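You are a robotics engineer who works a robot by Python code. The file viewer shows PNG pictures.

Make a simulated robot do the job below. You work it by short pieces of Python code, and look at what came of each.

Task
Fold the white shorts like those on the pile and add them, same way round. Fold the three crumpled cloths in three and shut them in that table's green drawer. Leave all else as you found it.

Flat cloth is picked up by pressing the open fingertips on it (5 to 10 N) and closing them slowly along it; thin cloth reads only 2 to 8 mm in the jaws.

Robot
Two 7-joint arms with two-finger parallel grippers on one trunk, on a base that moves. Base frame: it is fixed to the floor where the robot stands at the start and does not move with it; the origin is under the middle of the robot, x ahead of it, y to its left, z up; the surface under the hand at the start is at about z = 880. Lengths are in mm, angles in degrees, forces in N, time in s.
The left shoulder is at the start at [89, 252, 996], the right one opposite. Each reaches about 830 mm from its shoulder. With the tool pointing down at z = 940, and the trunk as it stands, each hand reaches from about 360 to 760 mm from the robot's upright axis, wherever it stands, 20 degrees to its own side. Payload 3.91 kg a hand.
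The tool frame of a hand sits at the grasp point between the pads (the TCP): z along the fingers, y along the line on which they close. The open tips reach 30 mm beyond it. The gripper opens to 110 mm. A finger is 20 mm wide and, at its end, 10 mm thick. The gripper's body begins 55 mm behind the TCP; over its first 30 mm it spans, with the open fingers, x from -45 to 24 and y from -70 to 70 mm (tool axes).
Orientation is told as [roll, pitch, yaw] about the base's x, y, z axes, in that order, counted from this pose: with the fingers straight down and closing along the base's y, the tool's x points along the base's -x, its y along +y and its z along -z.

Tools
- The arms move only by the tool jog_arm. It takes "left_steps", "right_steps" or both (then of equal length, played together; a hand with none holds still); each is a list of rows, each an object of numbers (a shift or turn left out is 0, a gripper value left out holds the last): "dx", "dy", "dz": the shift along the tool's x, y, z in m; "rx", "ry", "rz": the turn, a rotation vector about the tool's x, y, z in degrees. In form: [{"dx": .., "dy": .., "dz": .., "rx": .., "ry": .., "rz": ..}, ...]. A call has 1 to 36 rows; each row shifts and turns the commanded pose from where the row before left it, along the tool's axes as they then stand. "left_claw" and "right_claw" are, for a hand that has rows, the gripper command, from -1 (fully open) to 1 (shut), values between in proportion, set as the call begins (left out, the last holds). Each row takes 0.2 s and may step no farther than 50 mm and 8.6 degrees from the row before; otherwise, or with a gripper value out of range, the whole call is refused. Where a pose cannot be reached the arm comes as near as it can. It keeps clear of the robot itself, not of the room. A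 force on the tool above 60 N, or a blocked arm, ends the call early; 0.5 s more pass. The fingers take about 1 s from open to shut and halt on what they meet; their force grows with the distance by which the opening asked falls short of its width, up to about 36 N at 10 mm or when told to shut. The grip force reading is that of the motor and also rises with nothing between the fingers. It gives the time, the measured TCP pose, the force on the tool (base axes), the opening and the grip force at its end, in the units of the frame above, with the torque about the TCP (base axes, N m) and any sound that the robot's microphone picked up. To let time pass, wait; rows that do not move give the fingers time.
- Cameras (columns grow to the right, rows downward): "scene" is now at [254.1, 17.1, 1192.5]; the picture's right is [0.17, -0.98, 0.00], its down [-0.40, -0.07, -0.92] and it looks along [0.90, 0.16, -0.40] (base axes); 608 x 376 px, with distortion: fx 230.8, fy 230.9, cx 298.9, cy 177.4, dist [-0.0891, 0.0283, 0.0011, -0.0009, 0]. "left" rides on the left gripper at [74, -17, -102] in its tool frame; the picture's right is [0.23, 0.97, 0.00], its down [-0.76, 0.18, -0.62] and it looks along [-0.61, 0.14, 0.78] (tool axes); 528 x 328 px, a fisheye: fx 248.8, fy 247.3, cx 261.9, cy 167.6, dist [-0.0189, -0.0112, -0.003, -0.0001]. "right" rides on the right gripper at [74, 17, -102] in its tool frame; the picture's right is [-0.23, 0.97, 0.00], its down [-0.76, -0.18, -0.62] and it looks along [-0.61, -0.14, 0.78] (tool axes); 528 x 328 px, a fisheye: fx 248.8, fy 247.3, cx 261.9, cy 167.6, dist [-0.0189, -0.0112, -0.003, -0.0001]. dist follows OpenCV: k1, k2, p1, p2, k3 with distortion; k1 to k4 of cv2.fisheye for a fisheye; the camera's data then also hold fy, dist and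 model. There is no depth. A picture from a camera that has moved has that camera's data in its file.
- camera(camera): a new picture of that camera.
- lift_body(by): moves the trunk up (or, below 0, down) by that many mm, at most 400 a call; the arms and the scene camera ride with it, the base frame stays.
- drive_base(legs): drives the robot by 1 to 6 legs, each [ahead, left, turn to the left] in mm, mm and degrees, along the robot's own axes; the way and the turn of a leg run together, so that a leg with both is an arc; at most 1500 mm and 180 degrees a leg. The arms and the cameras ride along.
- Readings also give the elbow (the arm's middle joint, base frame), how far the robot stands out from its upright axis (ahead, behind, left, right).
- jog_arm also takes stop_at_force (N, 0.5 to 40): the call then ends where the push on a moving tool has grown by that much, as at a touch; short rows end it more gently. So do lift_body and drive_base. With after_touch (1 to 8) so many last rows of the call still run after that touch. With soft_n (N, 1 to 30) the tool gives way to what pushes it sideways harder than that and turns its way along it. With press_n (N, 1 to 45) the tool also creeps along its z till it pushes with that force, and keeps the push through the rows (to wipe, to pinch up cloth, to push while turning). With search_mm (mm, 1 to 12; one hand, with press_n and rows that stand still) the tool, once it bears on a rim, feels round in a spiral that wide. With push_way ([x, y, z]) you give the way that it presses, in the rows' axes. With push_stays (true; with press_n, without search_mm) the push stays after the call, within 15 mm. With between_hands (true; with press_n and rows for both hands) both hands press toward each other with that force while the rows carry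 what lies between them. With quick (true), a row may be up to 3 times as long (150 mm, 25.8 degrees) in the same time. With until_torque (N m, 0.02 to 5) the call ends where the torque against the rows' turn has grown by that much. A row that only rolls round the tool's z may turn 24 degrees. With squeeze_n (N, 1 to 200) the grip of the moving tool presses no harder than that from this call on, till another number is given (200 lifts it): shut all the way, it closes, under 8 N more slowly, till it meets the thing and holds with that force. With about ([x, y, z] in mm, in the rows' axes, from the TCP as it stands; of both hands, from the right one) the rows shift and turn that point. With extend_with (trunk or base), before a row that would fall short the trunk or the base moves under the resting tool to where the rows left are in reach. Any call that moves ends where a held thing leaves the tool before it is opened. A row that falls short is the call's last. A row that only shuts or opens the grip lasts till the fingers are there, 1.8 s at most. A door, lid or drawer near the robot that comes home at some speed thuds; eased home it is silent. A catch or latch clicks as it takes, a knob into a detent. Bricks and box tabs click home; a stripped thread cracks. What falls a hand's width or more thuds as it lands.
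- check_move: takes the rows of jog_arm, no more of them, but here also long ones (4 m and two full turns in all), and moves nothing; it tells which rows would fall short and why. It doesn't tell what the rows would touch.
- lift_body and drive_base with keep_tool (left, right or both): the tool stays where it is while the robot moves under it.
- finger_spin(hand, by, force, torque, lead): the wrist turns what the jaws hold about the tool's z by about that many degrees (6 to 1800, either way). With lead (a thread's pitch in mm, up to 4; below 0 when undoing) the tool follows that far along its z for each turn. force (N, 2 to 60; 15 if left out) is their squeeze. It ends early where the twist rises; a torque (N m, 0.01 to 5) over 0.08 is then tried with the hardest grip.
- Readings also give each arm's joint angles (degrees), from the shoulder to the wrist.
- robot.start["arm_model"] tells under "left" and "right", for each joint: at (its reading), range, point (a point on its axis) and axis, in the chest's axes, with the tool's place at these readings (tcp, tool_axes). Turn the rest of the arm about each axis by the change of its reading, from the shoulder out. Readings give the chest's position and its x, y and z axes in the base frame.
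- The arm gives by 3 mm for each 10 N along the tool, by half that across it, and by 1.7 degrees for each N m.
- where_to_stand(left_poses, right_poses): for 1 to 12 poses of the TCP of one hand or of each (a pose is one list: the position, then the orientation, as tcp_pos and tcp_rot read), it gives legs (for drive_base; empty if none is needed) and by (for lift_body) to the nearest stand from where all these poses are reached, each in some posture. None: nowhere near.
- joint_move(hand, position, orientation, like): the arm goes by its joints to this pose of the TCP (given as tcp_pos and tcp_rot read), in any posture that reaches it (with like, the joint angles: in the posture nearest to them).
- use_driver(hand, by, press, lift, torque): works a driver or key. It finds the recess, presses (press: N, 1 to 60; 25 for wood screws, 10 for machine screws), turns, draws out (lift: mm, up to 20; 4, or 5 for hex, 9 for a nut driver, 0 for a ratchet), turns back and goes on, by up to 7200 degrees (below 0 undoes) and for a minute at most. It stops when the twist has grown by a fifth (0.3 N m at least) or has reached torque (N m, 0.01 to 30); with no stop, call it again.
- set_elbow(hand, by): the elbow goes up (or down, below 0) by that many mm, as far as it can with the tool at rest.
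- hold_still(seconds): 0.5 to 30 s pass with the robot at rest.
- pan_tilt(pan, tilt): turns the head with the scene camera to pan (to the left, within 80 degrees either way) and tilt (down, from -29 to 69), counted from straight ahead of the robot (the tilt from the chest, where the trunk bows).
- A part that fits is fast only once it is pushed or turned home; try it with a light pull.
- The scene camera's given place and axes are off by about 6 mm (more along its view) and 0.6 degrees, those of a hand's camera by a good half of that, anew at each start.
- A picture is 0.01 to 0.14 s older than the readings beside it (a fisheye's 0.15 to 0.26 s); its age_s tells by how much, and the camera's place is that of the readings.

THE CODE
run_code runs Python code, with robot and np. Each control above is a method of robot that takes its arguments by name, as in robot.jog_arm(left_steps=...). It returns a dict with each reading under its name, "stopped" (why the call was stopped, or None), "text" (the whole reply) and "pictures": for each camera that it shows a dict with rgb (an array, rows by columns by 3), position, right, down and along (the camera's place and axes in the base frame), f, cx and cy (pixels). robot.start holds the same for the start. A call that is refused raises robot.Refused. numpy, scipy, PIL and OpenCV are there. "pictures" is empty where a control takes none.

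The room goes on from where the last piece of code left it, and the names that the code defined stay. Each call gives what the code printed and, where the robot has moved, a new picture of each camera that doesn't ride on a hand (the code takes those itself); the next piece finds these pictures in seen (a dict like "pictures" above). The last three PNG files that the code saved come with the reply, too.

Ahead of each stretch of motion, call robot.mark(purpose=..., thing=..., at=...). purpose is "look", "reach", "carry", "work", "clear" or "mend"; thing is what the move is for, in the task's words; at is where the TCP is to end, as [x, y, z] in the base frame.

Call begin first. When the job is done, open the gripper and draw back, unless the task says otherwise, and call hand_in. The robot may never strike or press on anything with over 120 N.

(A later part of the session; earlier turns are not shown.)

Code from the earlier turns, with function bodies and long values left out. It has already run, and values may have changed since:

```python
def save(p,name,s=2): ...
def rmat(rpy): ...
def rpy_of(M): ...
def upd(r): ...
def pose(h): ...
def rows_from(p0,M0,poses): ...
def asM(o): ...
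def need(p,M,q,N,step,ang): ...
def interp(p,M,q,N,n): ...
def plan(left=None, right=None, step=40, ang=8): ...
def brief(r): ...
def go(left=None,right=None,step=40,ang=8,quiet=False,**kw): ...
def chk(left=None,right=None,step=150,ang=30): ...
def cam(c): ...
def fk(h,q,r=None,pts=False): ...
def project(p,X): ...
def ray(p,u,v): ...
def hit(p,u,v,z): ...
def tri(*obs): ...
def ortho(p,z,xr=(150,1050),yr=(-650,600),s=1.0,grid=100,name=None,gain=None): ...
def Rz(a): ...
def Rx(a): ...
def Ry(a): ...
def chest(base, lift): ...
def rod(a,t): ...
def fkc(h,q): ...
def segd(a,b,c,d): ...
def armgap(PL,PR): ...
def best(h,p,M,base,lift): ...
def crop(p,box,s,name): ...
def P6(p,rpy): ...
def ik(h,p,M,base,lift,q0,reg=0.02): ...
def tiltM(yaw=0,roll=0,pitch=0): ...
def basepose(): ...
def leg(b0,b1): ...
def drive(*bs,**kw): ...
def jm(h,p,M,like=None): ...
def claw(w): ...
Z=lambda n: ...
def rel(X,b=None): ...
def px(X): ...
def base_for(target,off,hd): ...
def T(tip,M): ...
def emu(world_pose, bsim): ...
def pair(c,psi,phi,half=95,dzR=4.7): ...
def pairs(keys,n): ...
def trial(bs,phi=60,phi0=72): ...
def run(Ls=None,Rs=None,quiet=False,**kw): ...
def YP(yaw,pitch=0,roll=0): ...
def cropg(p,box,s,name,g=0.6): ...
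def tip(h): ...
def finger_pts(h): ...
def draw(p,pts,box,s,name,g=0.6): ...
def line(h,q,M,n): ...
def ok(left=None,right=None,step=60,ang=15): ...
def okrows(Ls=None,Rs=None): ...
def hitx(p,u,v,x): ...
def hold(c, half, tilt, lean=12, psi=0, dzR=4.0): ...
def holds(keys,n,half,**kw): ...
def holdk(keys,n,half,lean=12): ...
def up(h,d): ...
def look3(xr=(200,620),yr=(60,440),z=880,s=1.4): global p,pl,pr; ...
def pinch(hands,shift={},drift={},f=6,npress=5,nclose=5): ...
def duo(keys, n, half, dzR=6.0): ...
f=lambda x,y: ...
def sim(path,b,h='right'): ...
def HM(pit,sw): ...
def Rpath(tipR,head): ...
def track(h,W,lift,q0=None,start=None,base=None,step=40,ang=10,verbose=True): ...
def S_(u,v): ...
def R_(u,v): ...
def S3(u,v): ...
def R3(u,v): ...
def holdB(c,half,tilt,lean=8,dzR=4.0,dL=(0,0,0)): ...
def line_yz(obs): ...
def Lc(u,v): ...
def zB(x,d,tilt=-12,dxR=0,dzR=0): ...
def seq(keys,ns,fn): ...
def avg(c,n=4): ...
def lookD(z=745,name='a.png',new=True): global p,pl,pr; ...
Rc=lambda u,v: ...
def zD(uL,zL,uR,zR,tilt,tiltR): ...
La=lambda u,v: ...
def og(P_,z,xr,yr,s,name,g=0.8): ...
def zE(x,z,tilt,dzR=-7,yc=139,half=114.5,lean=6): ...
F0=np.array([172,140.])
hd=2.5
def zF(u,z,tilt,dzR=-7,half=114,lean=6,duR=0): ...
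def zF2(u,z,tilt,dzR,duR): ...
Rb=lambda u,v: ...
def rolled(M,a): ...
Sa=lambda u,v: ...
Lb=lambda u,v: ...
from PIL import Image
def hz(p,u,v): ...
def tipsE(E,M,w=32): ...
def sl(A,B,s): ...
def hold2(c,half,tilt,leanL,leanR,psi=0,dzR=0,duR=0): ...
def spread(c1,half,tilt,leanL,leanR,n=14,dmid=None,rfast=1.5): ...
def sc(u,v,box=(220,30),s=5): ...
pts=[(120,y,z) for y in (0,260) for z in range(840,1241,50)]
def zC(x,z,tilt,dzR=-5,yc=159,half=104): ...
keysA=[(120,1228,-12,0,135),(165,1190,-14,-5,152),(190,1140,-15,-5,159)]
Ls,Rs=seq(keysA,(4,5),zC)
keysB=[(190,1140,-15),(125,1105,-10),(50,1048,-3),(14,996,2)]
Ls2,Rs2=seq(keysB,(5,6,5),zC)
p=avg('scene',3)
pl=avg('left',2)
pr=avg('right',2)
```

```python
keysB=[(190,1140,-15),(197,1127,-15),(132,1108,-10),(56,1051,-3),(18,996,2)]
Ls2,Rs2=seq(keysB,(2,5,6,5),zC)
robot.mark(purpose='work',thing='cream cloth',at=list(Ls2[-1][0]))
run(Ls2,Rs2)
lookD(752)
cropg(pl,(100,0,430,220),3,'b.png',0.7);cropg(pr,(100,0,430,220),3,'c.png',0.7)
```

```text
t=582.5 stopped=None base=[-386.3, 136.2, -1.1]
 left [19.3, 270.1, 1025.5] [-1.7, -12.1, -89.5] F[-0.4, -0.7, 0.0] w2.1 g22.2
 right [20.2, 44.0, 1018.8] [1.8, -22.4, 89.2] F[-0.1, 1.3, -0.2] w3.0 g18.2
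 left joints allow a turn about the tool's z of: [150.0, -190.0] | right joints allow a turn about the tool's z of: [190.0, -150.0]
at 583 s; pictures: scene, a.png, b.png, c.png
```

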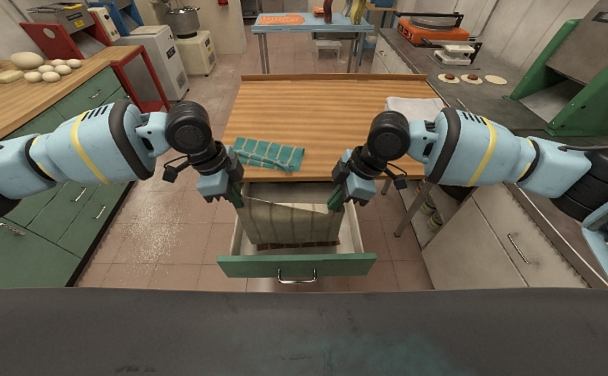

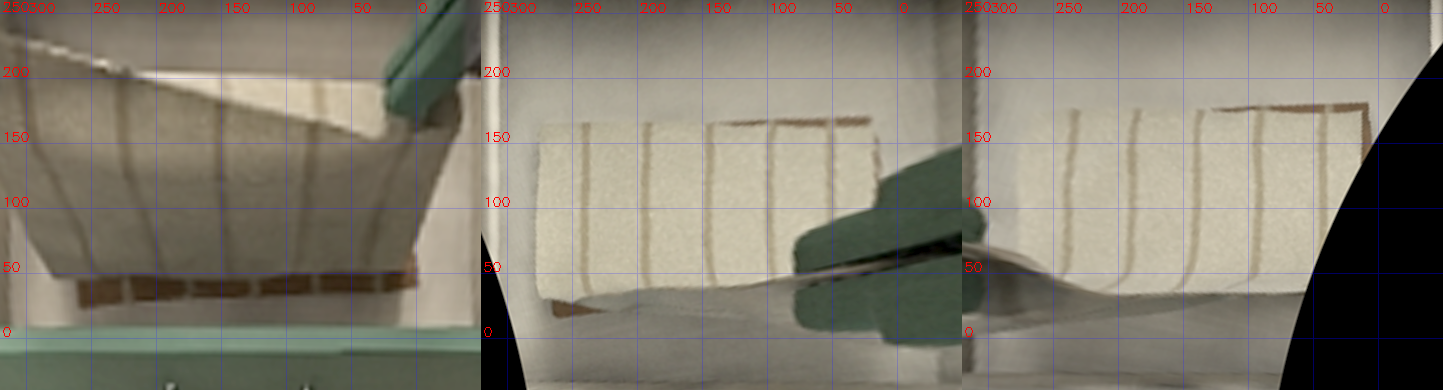

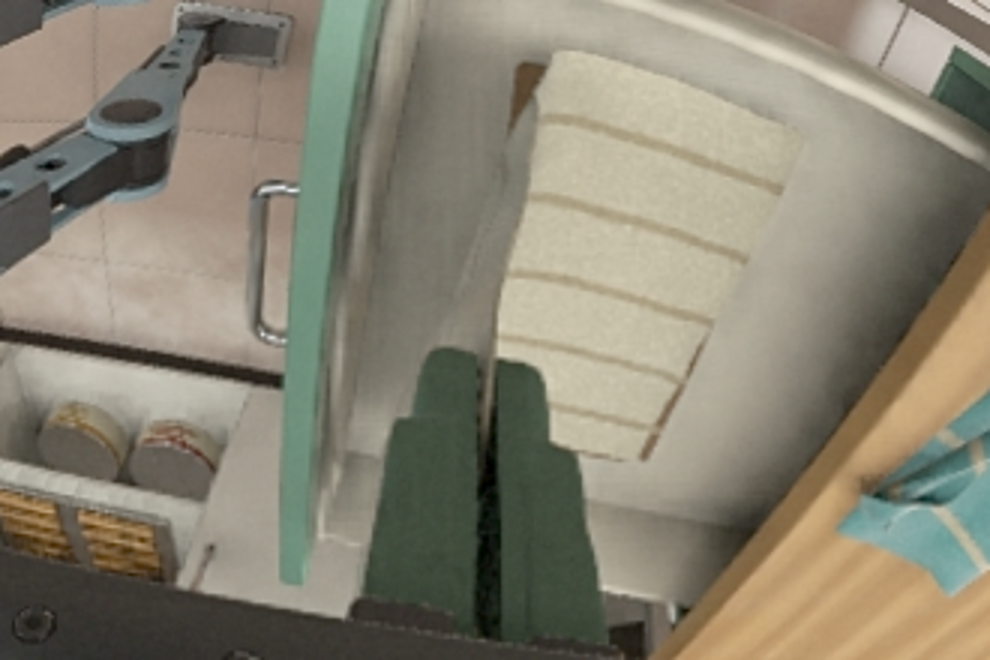

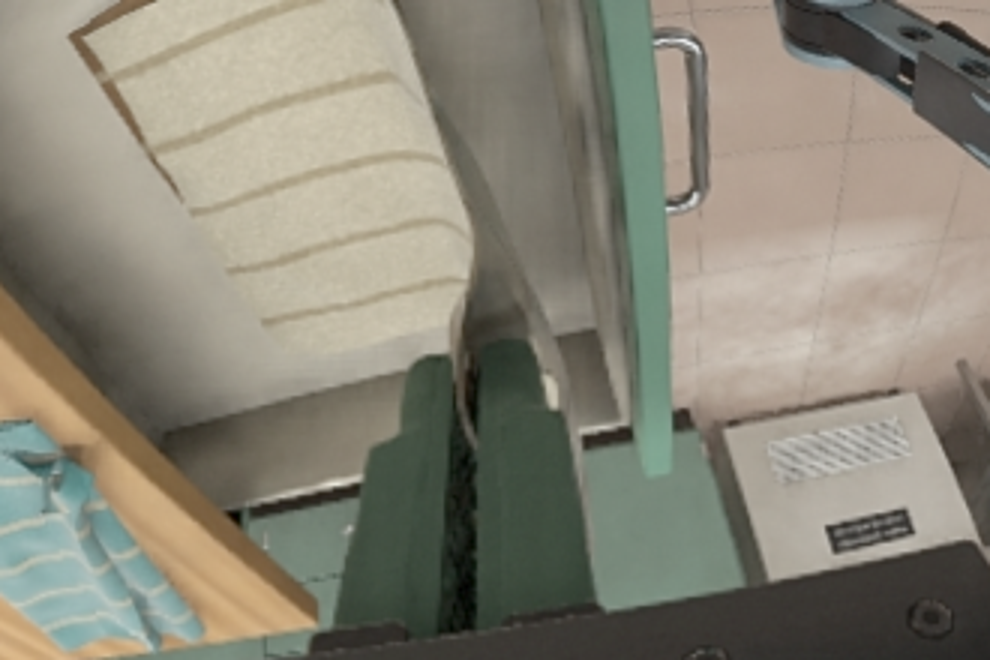

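```python
def zG(u,z,tilt,dzR=-5,duR=0,half=103.5): return hold2((169+u,159,z),half,tilt,12,22,0,dzR,duR)
keysC=[(-151,996,2),(-123,999,-3),(-59,937,-9),(7,871,-14)]
Ls2,Rs2=seq(keysC,(3,7,7),zG)
keysD=[(7,871,-14,-5,0),(-30,849,-15,-4,2),(-62,818,-16,-1,5),(-89,788,-16,3,8)]
Ls3,Rs3=seq(keysD,(4,4,4),zG)
print(ok(left=Ls2+Ls3,right=Rs2+Rs3))
robot.mark(purpose='work',thing='cream cloth',at=list(Ls2[-1][0]))
run(Ls2,Rs2)
lookD(755)
cropg(p,(230,150,380,280),6,'b.png',0.7);cropg(pr,(100,0,430,220),3,'c.png',0.7)
```

```text
True
t=587.2 stopped=None base=[-386.3, 136.2, -1.1]
 left [168.4, 267.8, 899.4] [14.0, -11.6, -93.0] F[-0.5, -1.1, -0.2] w2.1 g21.9
 right [169.2, 44.4, 892.7] [-14.9, -21.0, 95.8] F[0.2, 1.2, -0.1] w3.0 g18.3
 left joints allow a turn about the tool's z of: [130.0, -220.0] | right joints allow a turn about the tool's z of: [220.0, -120.0]
at 587 s; pictures: scene, a.png, b.png, c.png
```

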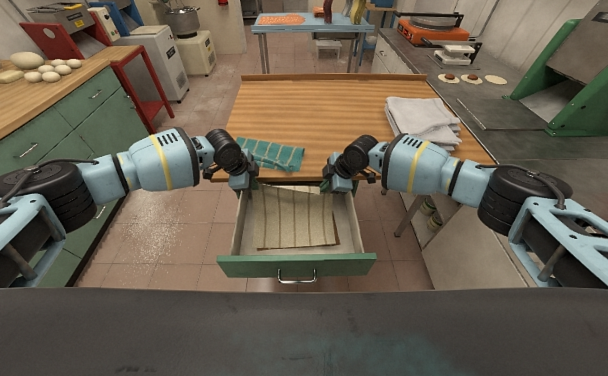

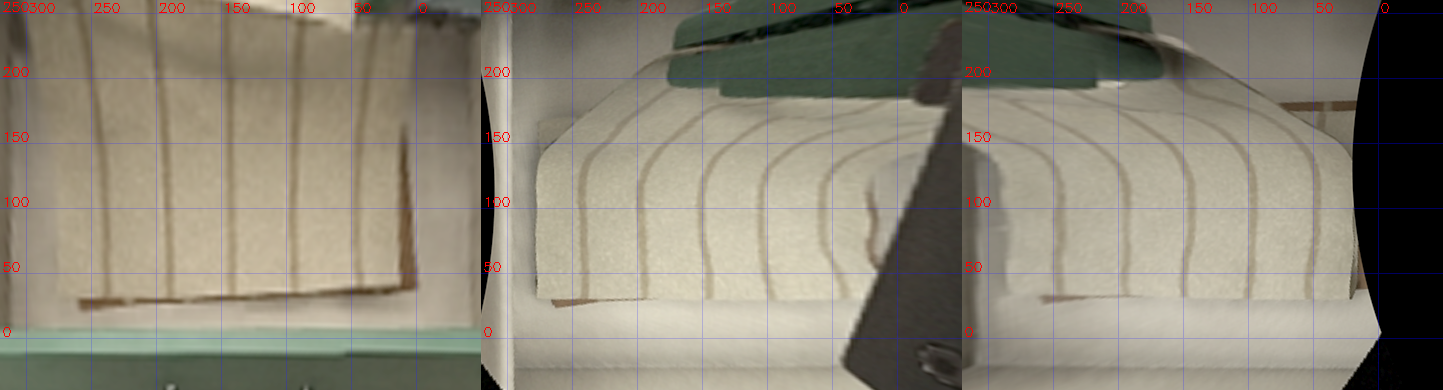

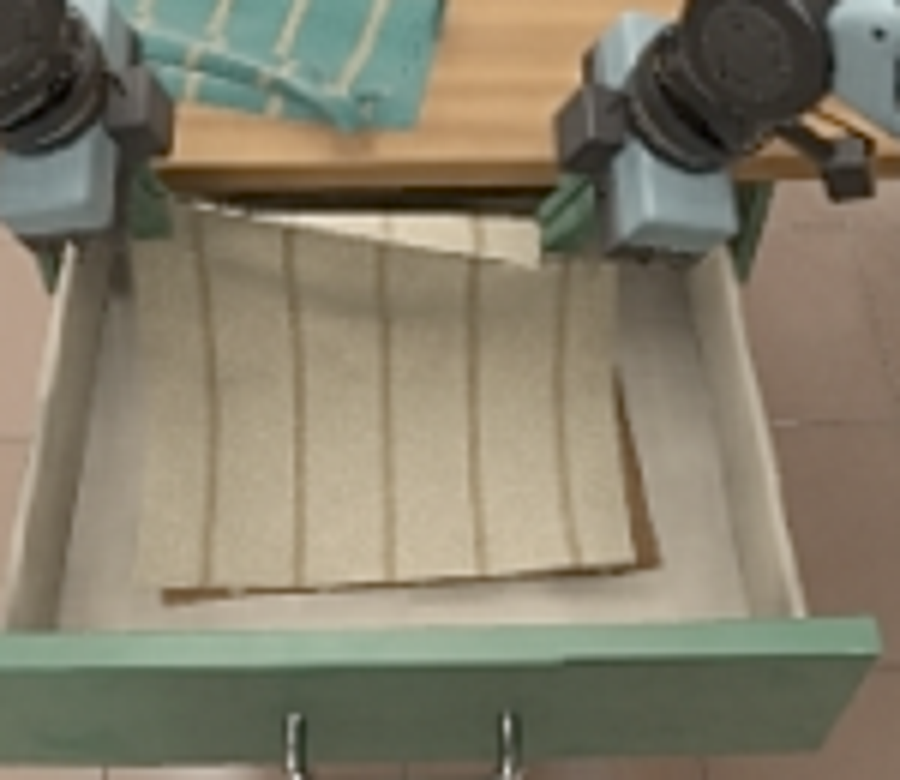

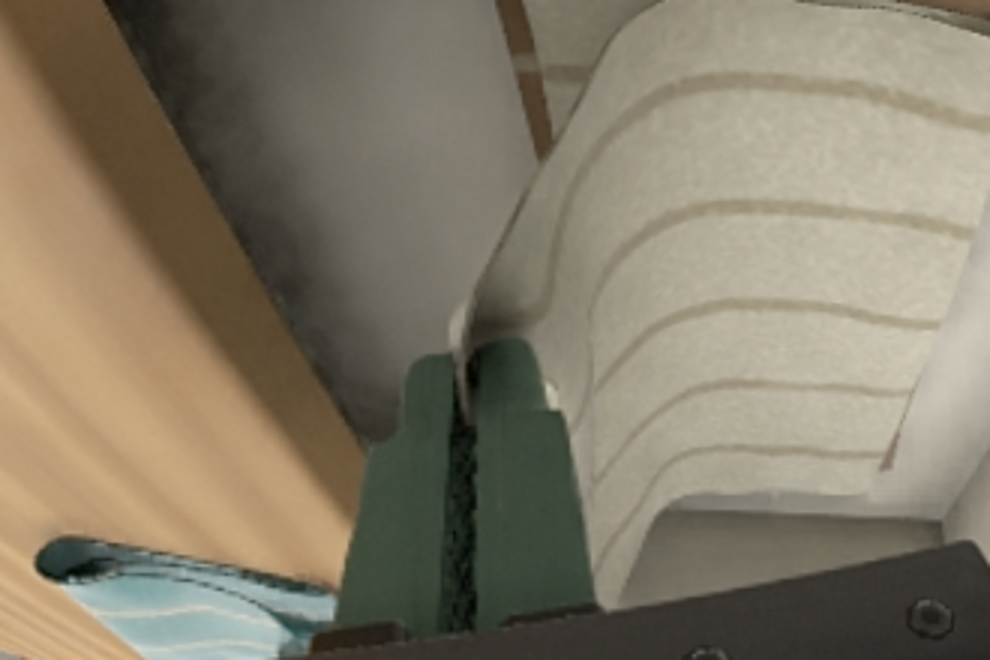

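```python
robot.mark(purpose='work',thing='cream cloth',at=list(Ls3[-1][0]))
run(Ls3,Rs3)
lookD(762)
cropg(p,(230,150,380,280),6,'b.png',0.7);cropg(pr,(100,0,430,220),3,'c.png',0.7)
```

```text
t=590.1 stopped=None base=[-386.3, 136.2, -1.1]
 left [71.6, 269.4, 816.4] [16.5, -11.2, -93.3] F[-0.4, -0.8, -0.1] w2.1 g22.1
 right [79.8, 44.8, 817.6] [-16.9, -21.3, 95.8] F[-0.3, 1.2, -0.3] w3.0 g18.4
 left joints allow a turn about the tool's z of: [180.0, -250.0] | right joints allow a turn about the tool's z of: [250.0, -190.0]
at 590 s; pictures: scene, a.png, b.png, c.png
```

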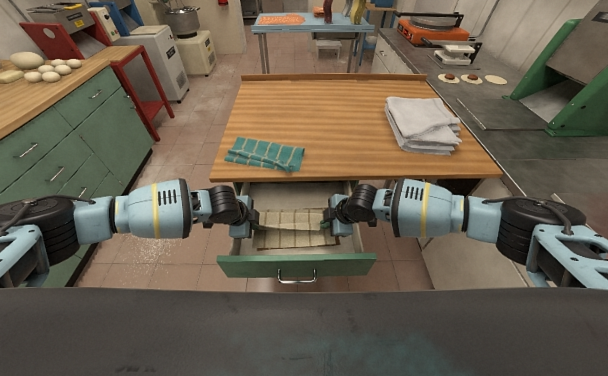

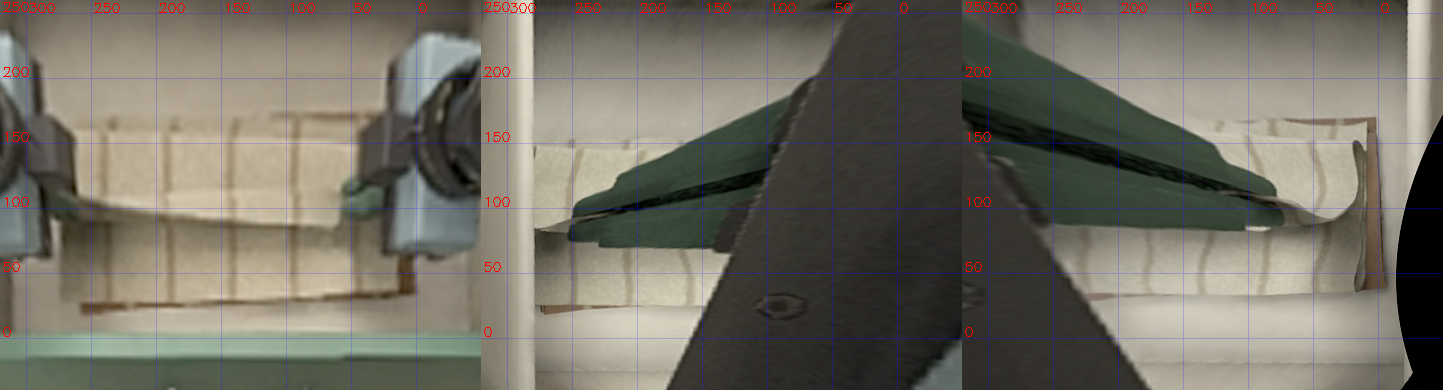

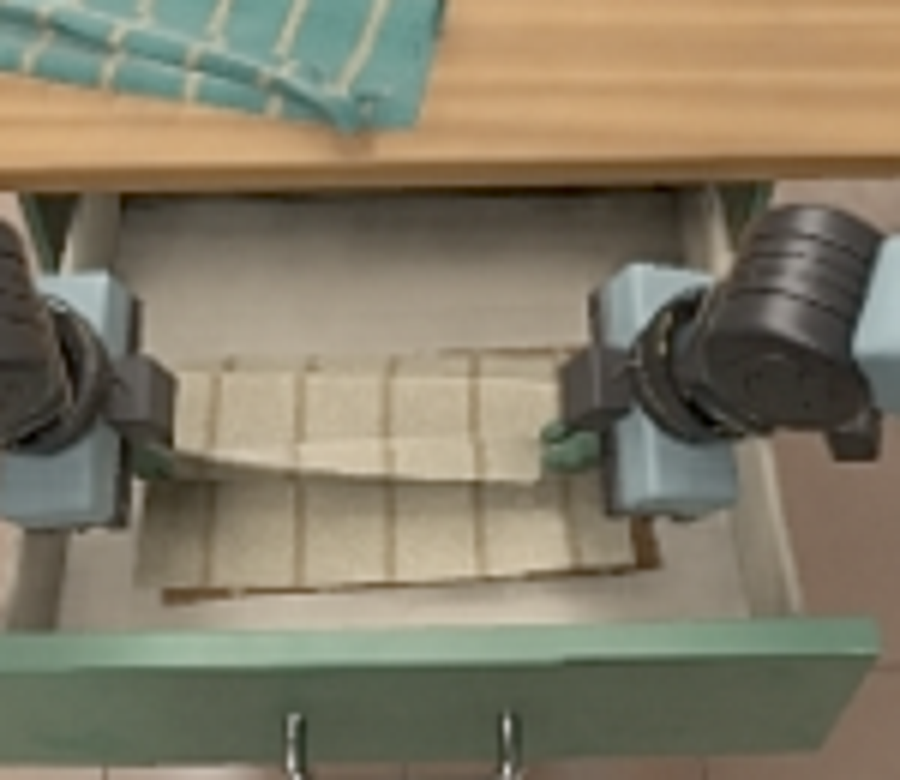

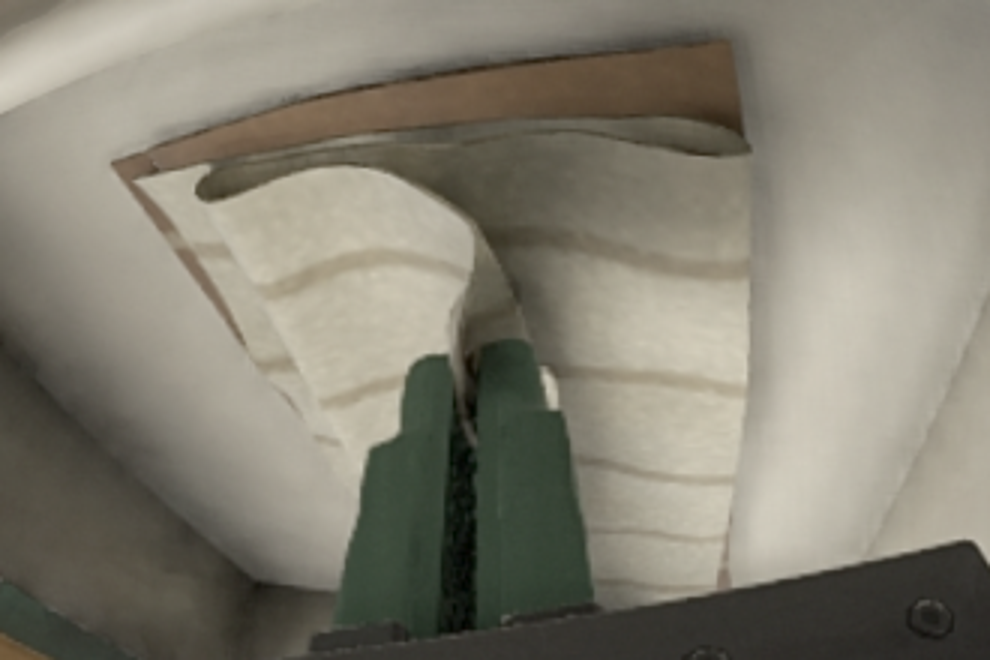

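```python
keysE=[(-89,788,-16,3,8),(-96,788,-10,3,8),(-111,788,-3,3,6),(-130,788,0,3,4),(-137,810,0,3,2),(-115,915,-3,3,0)]
Ls3,Rs3=seq(keysE,(3,3,3,2,4),zG)
if ok(left=Ls3,right=Rs3):
    robot.mark(purpose='clear',thing='cream cloth',at=list(Ls3[-1][0]))
    run(Ls3,Rs3,left_claw=claw(30),right_claw=claw(30))
    lookD(760)
    cropg(p,(230,150,380,280),6,'b.png',0.7);cropg(pr,(100,0,430,220),3,'c.png',0.7)
```

```text
t=594.4 stopped=None base=[-386.3, 136.2, -1.1]
 left [53.3, 270.1, 943.2] [2.7, -12.0, -90.7] F[-0.2, 0.4, 0.0] w30.0 g0.1
 right [51.9, 43.8, 945.2] [-3.6, -21.9, 91.5] F[0.0, 0.5, -0.2] w30.0 g0.0
 left joints allow a turn about the tool's z of: [140.0, -200.0] | right joints allow a turn about the tool's z of: [200.0, -140.0]
at 594 s; pictures: scene, a.png, b.png, c.png
```

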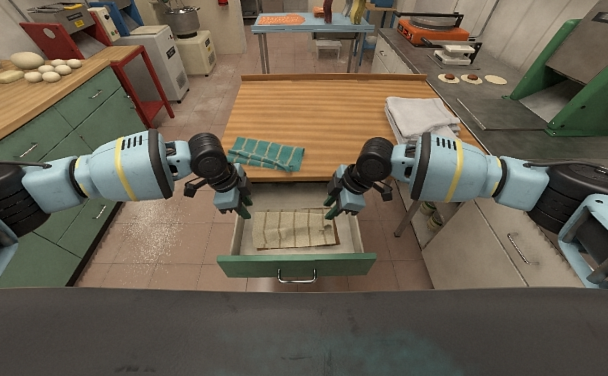

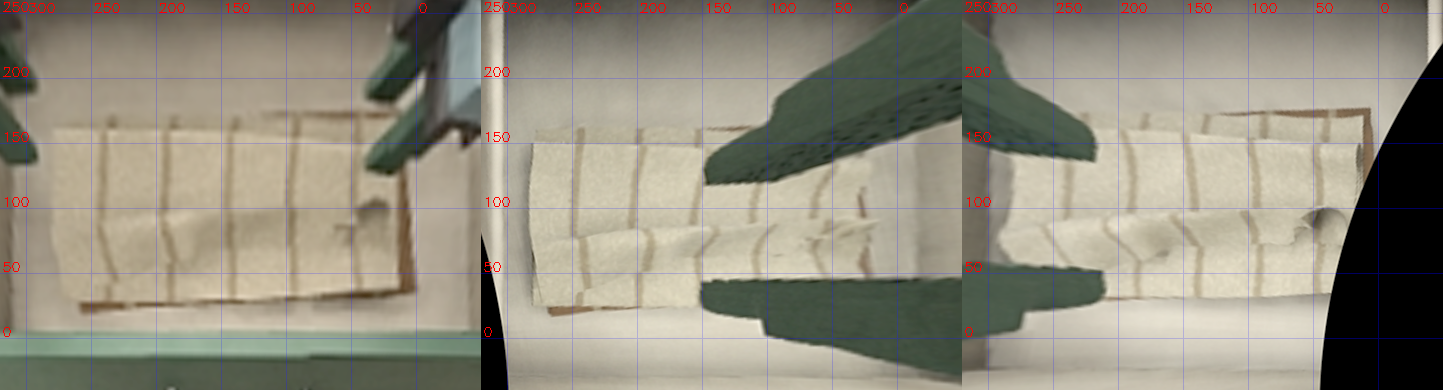

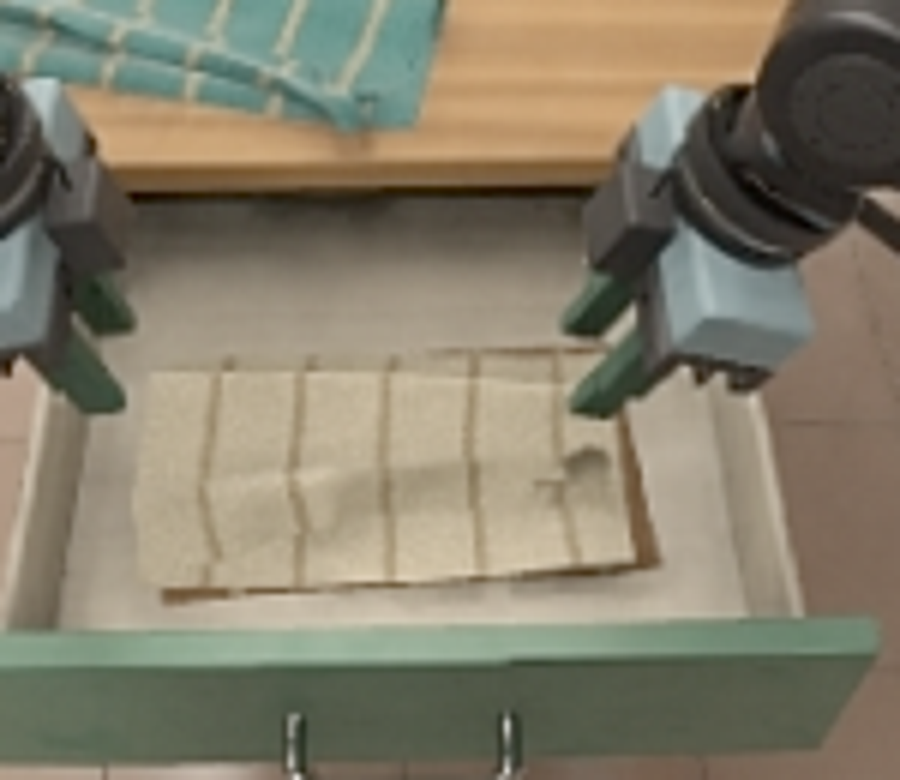

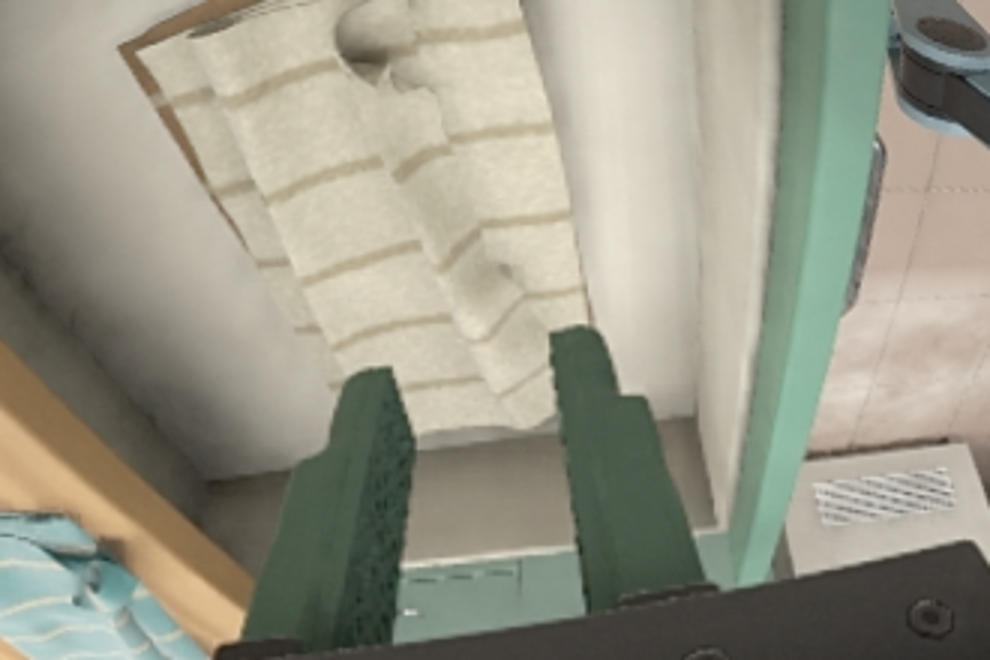

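```python
p=avg('scene',5); pl=avg('left',4); pr=avg('right',4)
def cropc(p,box,s,name,lo=None,hi=None):
    a=p['rgb'][box[1]:box[3],box[0]:box[2]].astype(float)
    lo=np.percentile(a,3) if lo is None else lo; hi=np.percentile(a,99.7) if hi is None else hi
    im=Image.fromarray((255*np.clip((a-lo)/(hi-lo),0,1)**1.3).astype(np.uint8)); im.resize((im.width*s,im.height*s),Image.BICUBIC).save(name)
cropc(p,(245,200,345,260),11,'a.png'); cropc(pl,(150,0,350,180),6,'b.png'); cropc(pr,(130,0,330,160),6,'c.png')
```

```text
at 594 s; pictures: a.png, b.png, c.png
```

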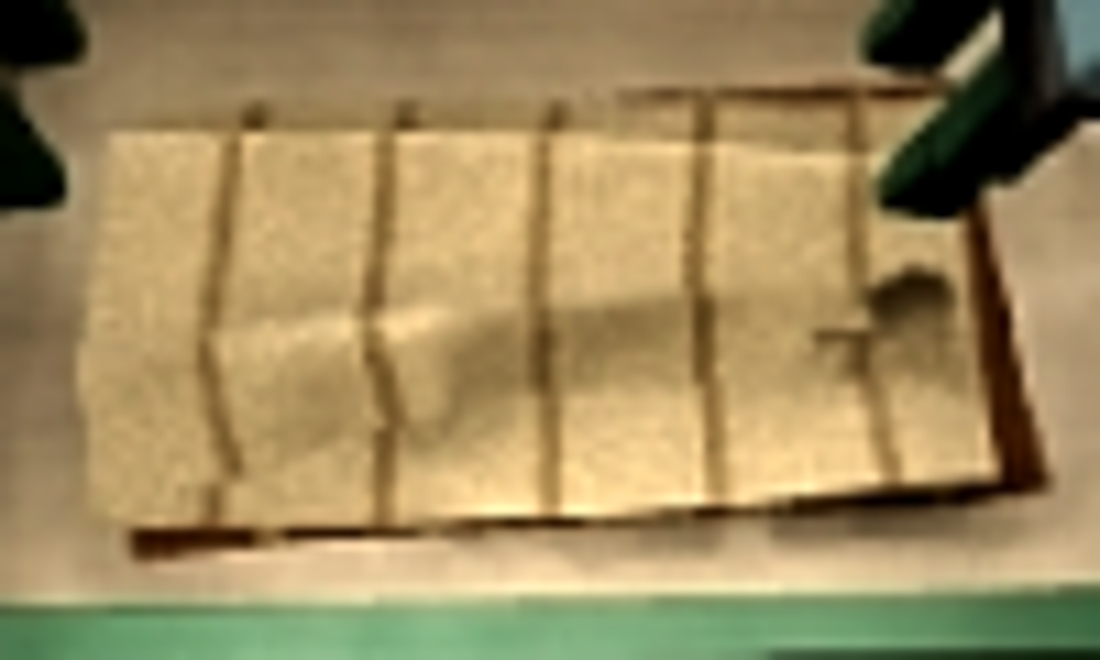

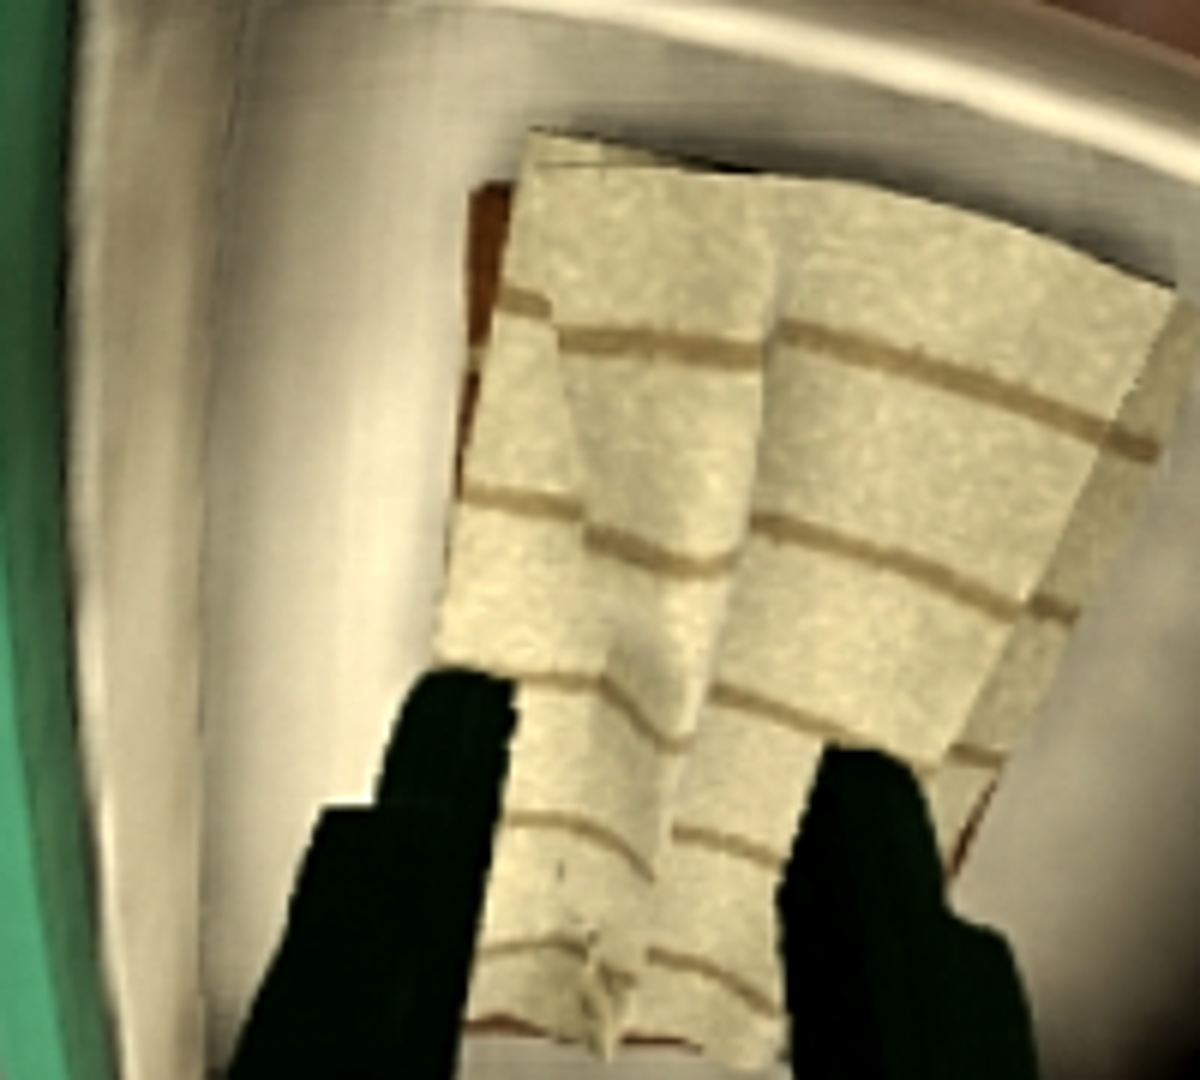

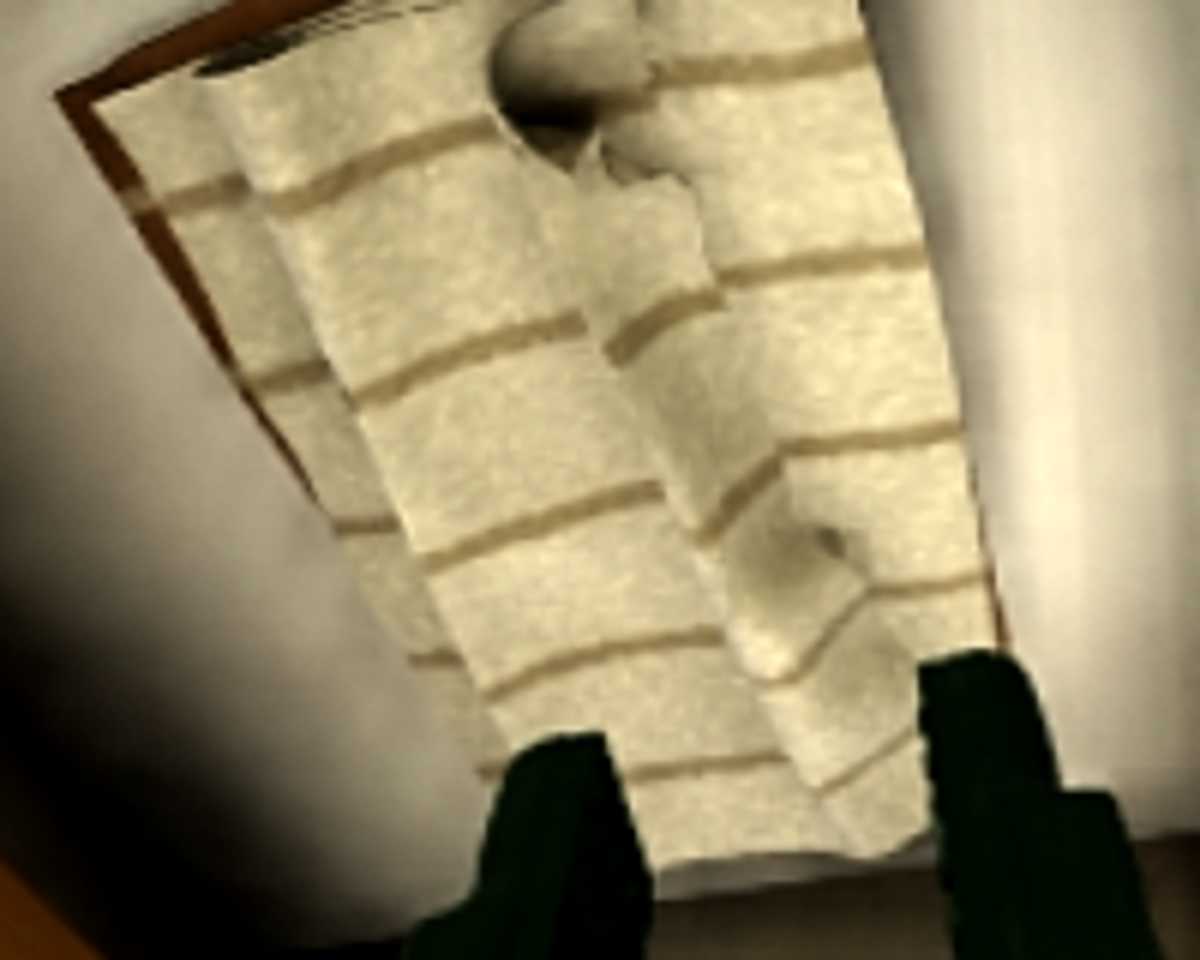

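```python
fL=lambda u,v:(pl,*sc(u,v,(150,0),6)); fR=lambda u,v:(pr,*sc(u,v,(130,0),6)); fS=lambda u,v:(p,*sc(u,v,(245,200),11))
for nm,o in [('edge s2',(fL(585,538),fR(868,595))),('edge s3',(fL(603,682),fR(783,462))),('edge s4',(fL(590,826),fR(722,298))),
 ('crest s1',(fL(765,355),fR(822,790))),('crest s2',(fL(725,565),fR(775,683))),('crest s3',(fL(685,745),fR(700,538))),('crest s4',(fL(650,878),fR(612,355))),
 ('fold1 s3',(fL(445,672),fR(962,430))),('fold1 s2',(fL(460,492),fR(990,577))),('fold2 s2',(fL(1020,612),fR(485,697))),('fold2 s3',(fL(935,770),fR(420,567))),('end s3',(fL(1000,757),fR(335,527))),('end s2',(fL(1080,612),fR(410,660))),
 ('L2 s2',(fL(583,513),fR(872,590))),('edge s1 S',(fL(556,340),fS(235,475))),('ear',(fR(690,185),fS(815,335)))]:
    X,e=tri(*o); print(nm,X.round(),e)
```

```text
edge s2 [ 56. 189. 755.] [np.float64(4.1), np.float64(4.1)]
edge s3 [ 68. 147. 751.] [np.float64(3.9), np.float64(3.9)]
edge s4 [ 72. 100. 751.] [np.float64(2.3), np.float64(2.3)]
crest s1 [ 80. 246. 768.] [np.float64(3.6), np.float64(3.6)]
crest s2 [ 83. 199. 770.] [np.float64(2.7), np.float64(2.7)]
crest s3 [ 87. 148. 770.] [np.float64(3.7), np.float64(3.7)]
crest s4 [ 91.  99. 766.] [np.float64(5.1), np.float64(5.1)]
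fold1 s3 [ 29. 145. 753.] [np.float64(2.3), np.float64(2.3)]
fold1 s2 [ 28. 194. 751.] [np.float64(3.4), np.float64(3.4)]
fold2 s2 [154. 195. 760.] [np.float64(5.4), np.float64(5.4)]
fold2 s3 [151. 146. 761.] [np.float64(5.6), np.float64(5.6)]
end s3 [173. 140. 745.] [np.float64(6.0), np.float64(6.0)]
end s2 [175. 189. 745.] [np.float64(5.7), np.float64(5.7)]
L2 s2 [ 55. 193. 750.] [np.float64(4.4), np.float64(4.4)]
edge s1 S [ 41. 234. 758.] [np.float64(4.3), np.float64(4.3)]
ear [ 73.  63. 776.] [np.float64(4.3), np.float64(4.3)]
at 594 s; pictures: none, as the robot has not moved
```

```python
MLs=YP(-90,-11); MRs=YP(90,-11)
WL=[T((70,205,830),MLs),T((75,195,785),MLs)]; WR=[T((76,72,835),MRs),T((82,84,790),MRs)]
WL2=[T((76,195,755),MLs)]; WR2=[T((83,84,760),MRs)]
WL3=[T((49,197,755),MLs)]; WR3=[T((43,76,760),MRs)]
if ok(left=WL+WL2+WL3,right=WR+WR2+WR3):
    robot.mark(purpose='mend',thing='cream cloth, buckled edge',at=list(WR2[-1][0]))
    go(left=WL,right=WR,step=25,left_claw=claw(0),right_claw=claw(0),quiet=True)
    go(left=WL2,right=WR2,step=6,stop_at_force=4)
    print(tip('left'),tip('right'))
    p=avg('scene',3); pl=avg('left',2); pr=avg('right',2)
    cropc(p,(245,190,345,260),11,'a.png'); cropc(pl,(130,0,400,200),4,'b.png'); cropc(pr,(130,0,400,200),4,'c.png')
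```

```text
t=598.0 stopped=None base=[-386.3, 136.2, -1.1]
 left [75.9, 201.4, 784.9] [0.2, -11.0, -89.9] F[-0.4, 0.2, 0.3] w0.0 g21.2
 right [83.4, 78.0, 790.2] [0.1, -11.1, 90.1] F[-0.1, 0.5, -0.4] w0.0 g22.3
 left joints allow a turn about the tool's z of: [140.0, -210.0] | right joints allow a turn about the tool's z of: [210.0, -130.0]
[ 76.01471005 195.6759565  755.45136391] [ 83.33755982  83.77555002 760.76126492]
at 598 s; pictures: scene, a.png, b.png, c.png
```

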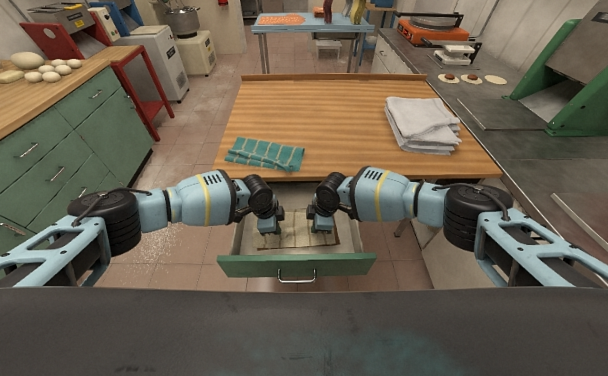

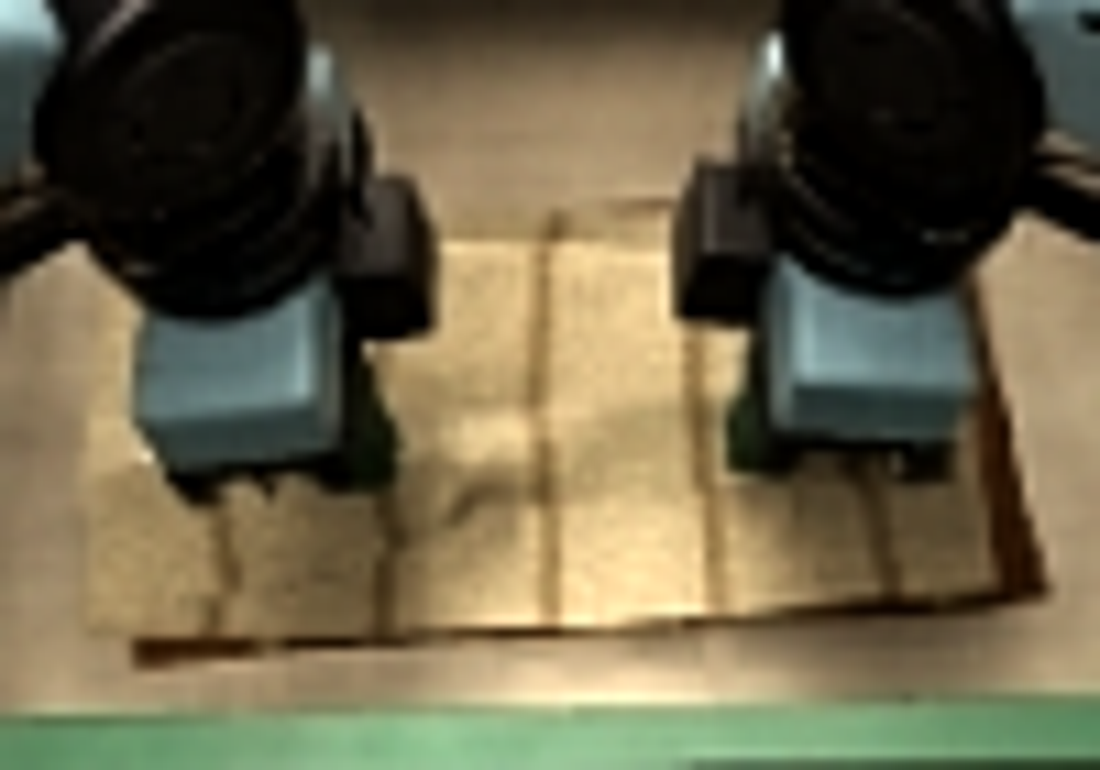

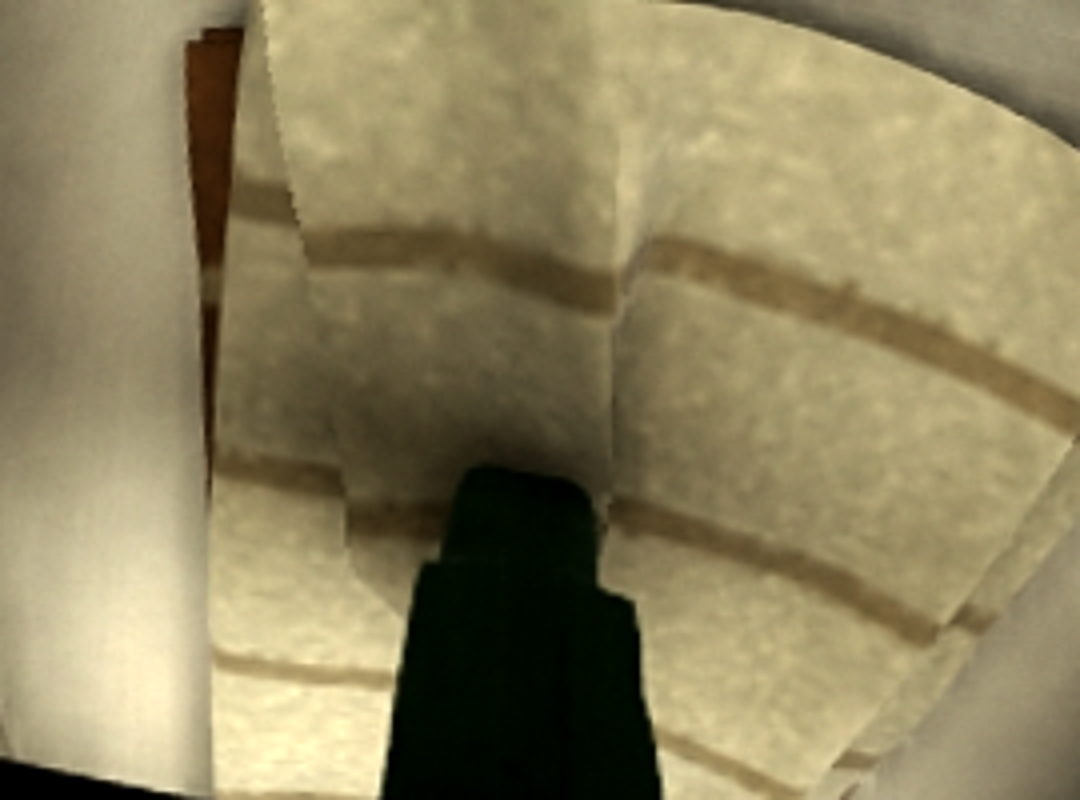

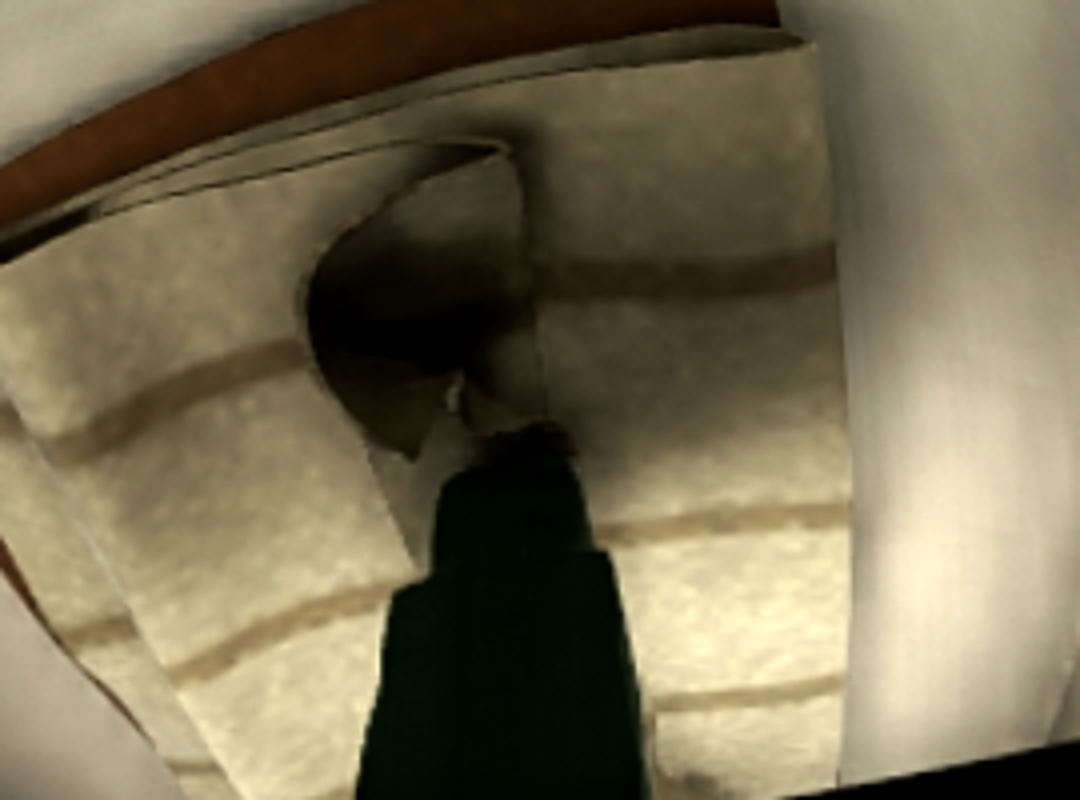

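```python
WL3=[T((72,195,754),MLs),T((50,197,754),MLs)]; WR3=[T((78,83,759),MRs),T((45,77,759),MRs)]
robot.mark(purpose='mend',thing='cream cloth, buckled edge',at=list(WR3[-1][0]))
go(left=WL3,right=WR3,step=5,stop_at_force=4)
print(tip('left'),tip('right'))
p=avg('scene',3); pl=avg('left',2); pr=avg('right',2)
cropc(p,(245,190,345,260),11,'a.png'); cropc(pl,(130,0,400,200),4,'b.png'); cropc(pr,(130,0,400,200),4,'c.png')
```

```text
t=600.5 stopped=None base=[-386.3, 136.2, -1.1]
 left [49.9, 202.7, 783.3] [0.2, -11.1, -89.9] F[-0.3, 0.3, 0.1] w0.0 g21.2
 right [44.8, 71.3, 787.8] [0.0, -11.0, 89.6] F[0.1, 0.5, -0.3] w0.0 g22.7
 left joints allow a turn about the tool's z of: [140.0, -240.0] | right joints allow a turn about the tool's z of: [240.0, -140.0]
[ 50.01479974 196.92456776 753.86139943] [ 44.83996262  77.02413036 758.3511845 ]
at 601 s; pictures: scene, a.png, b.png, c.png
```

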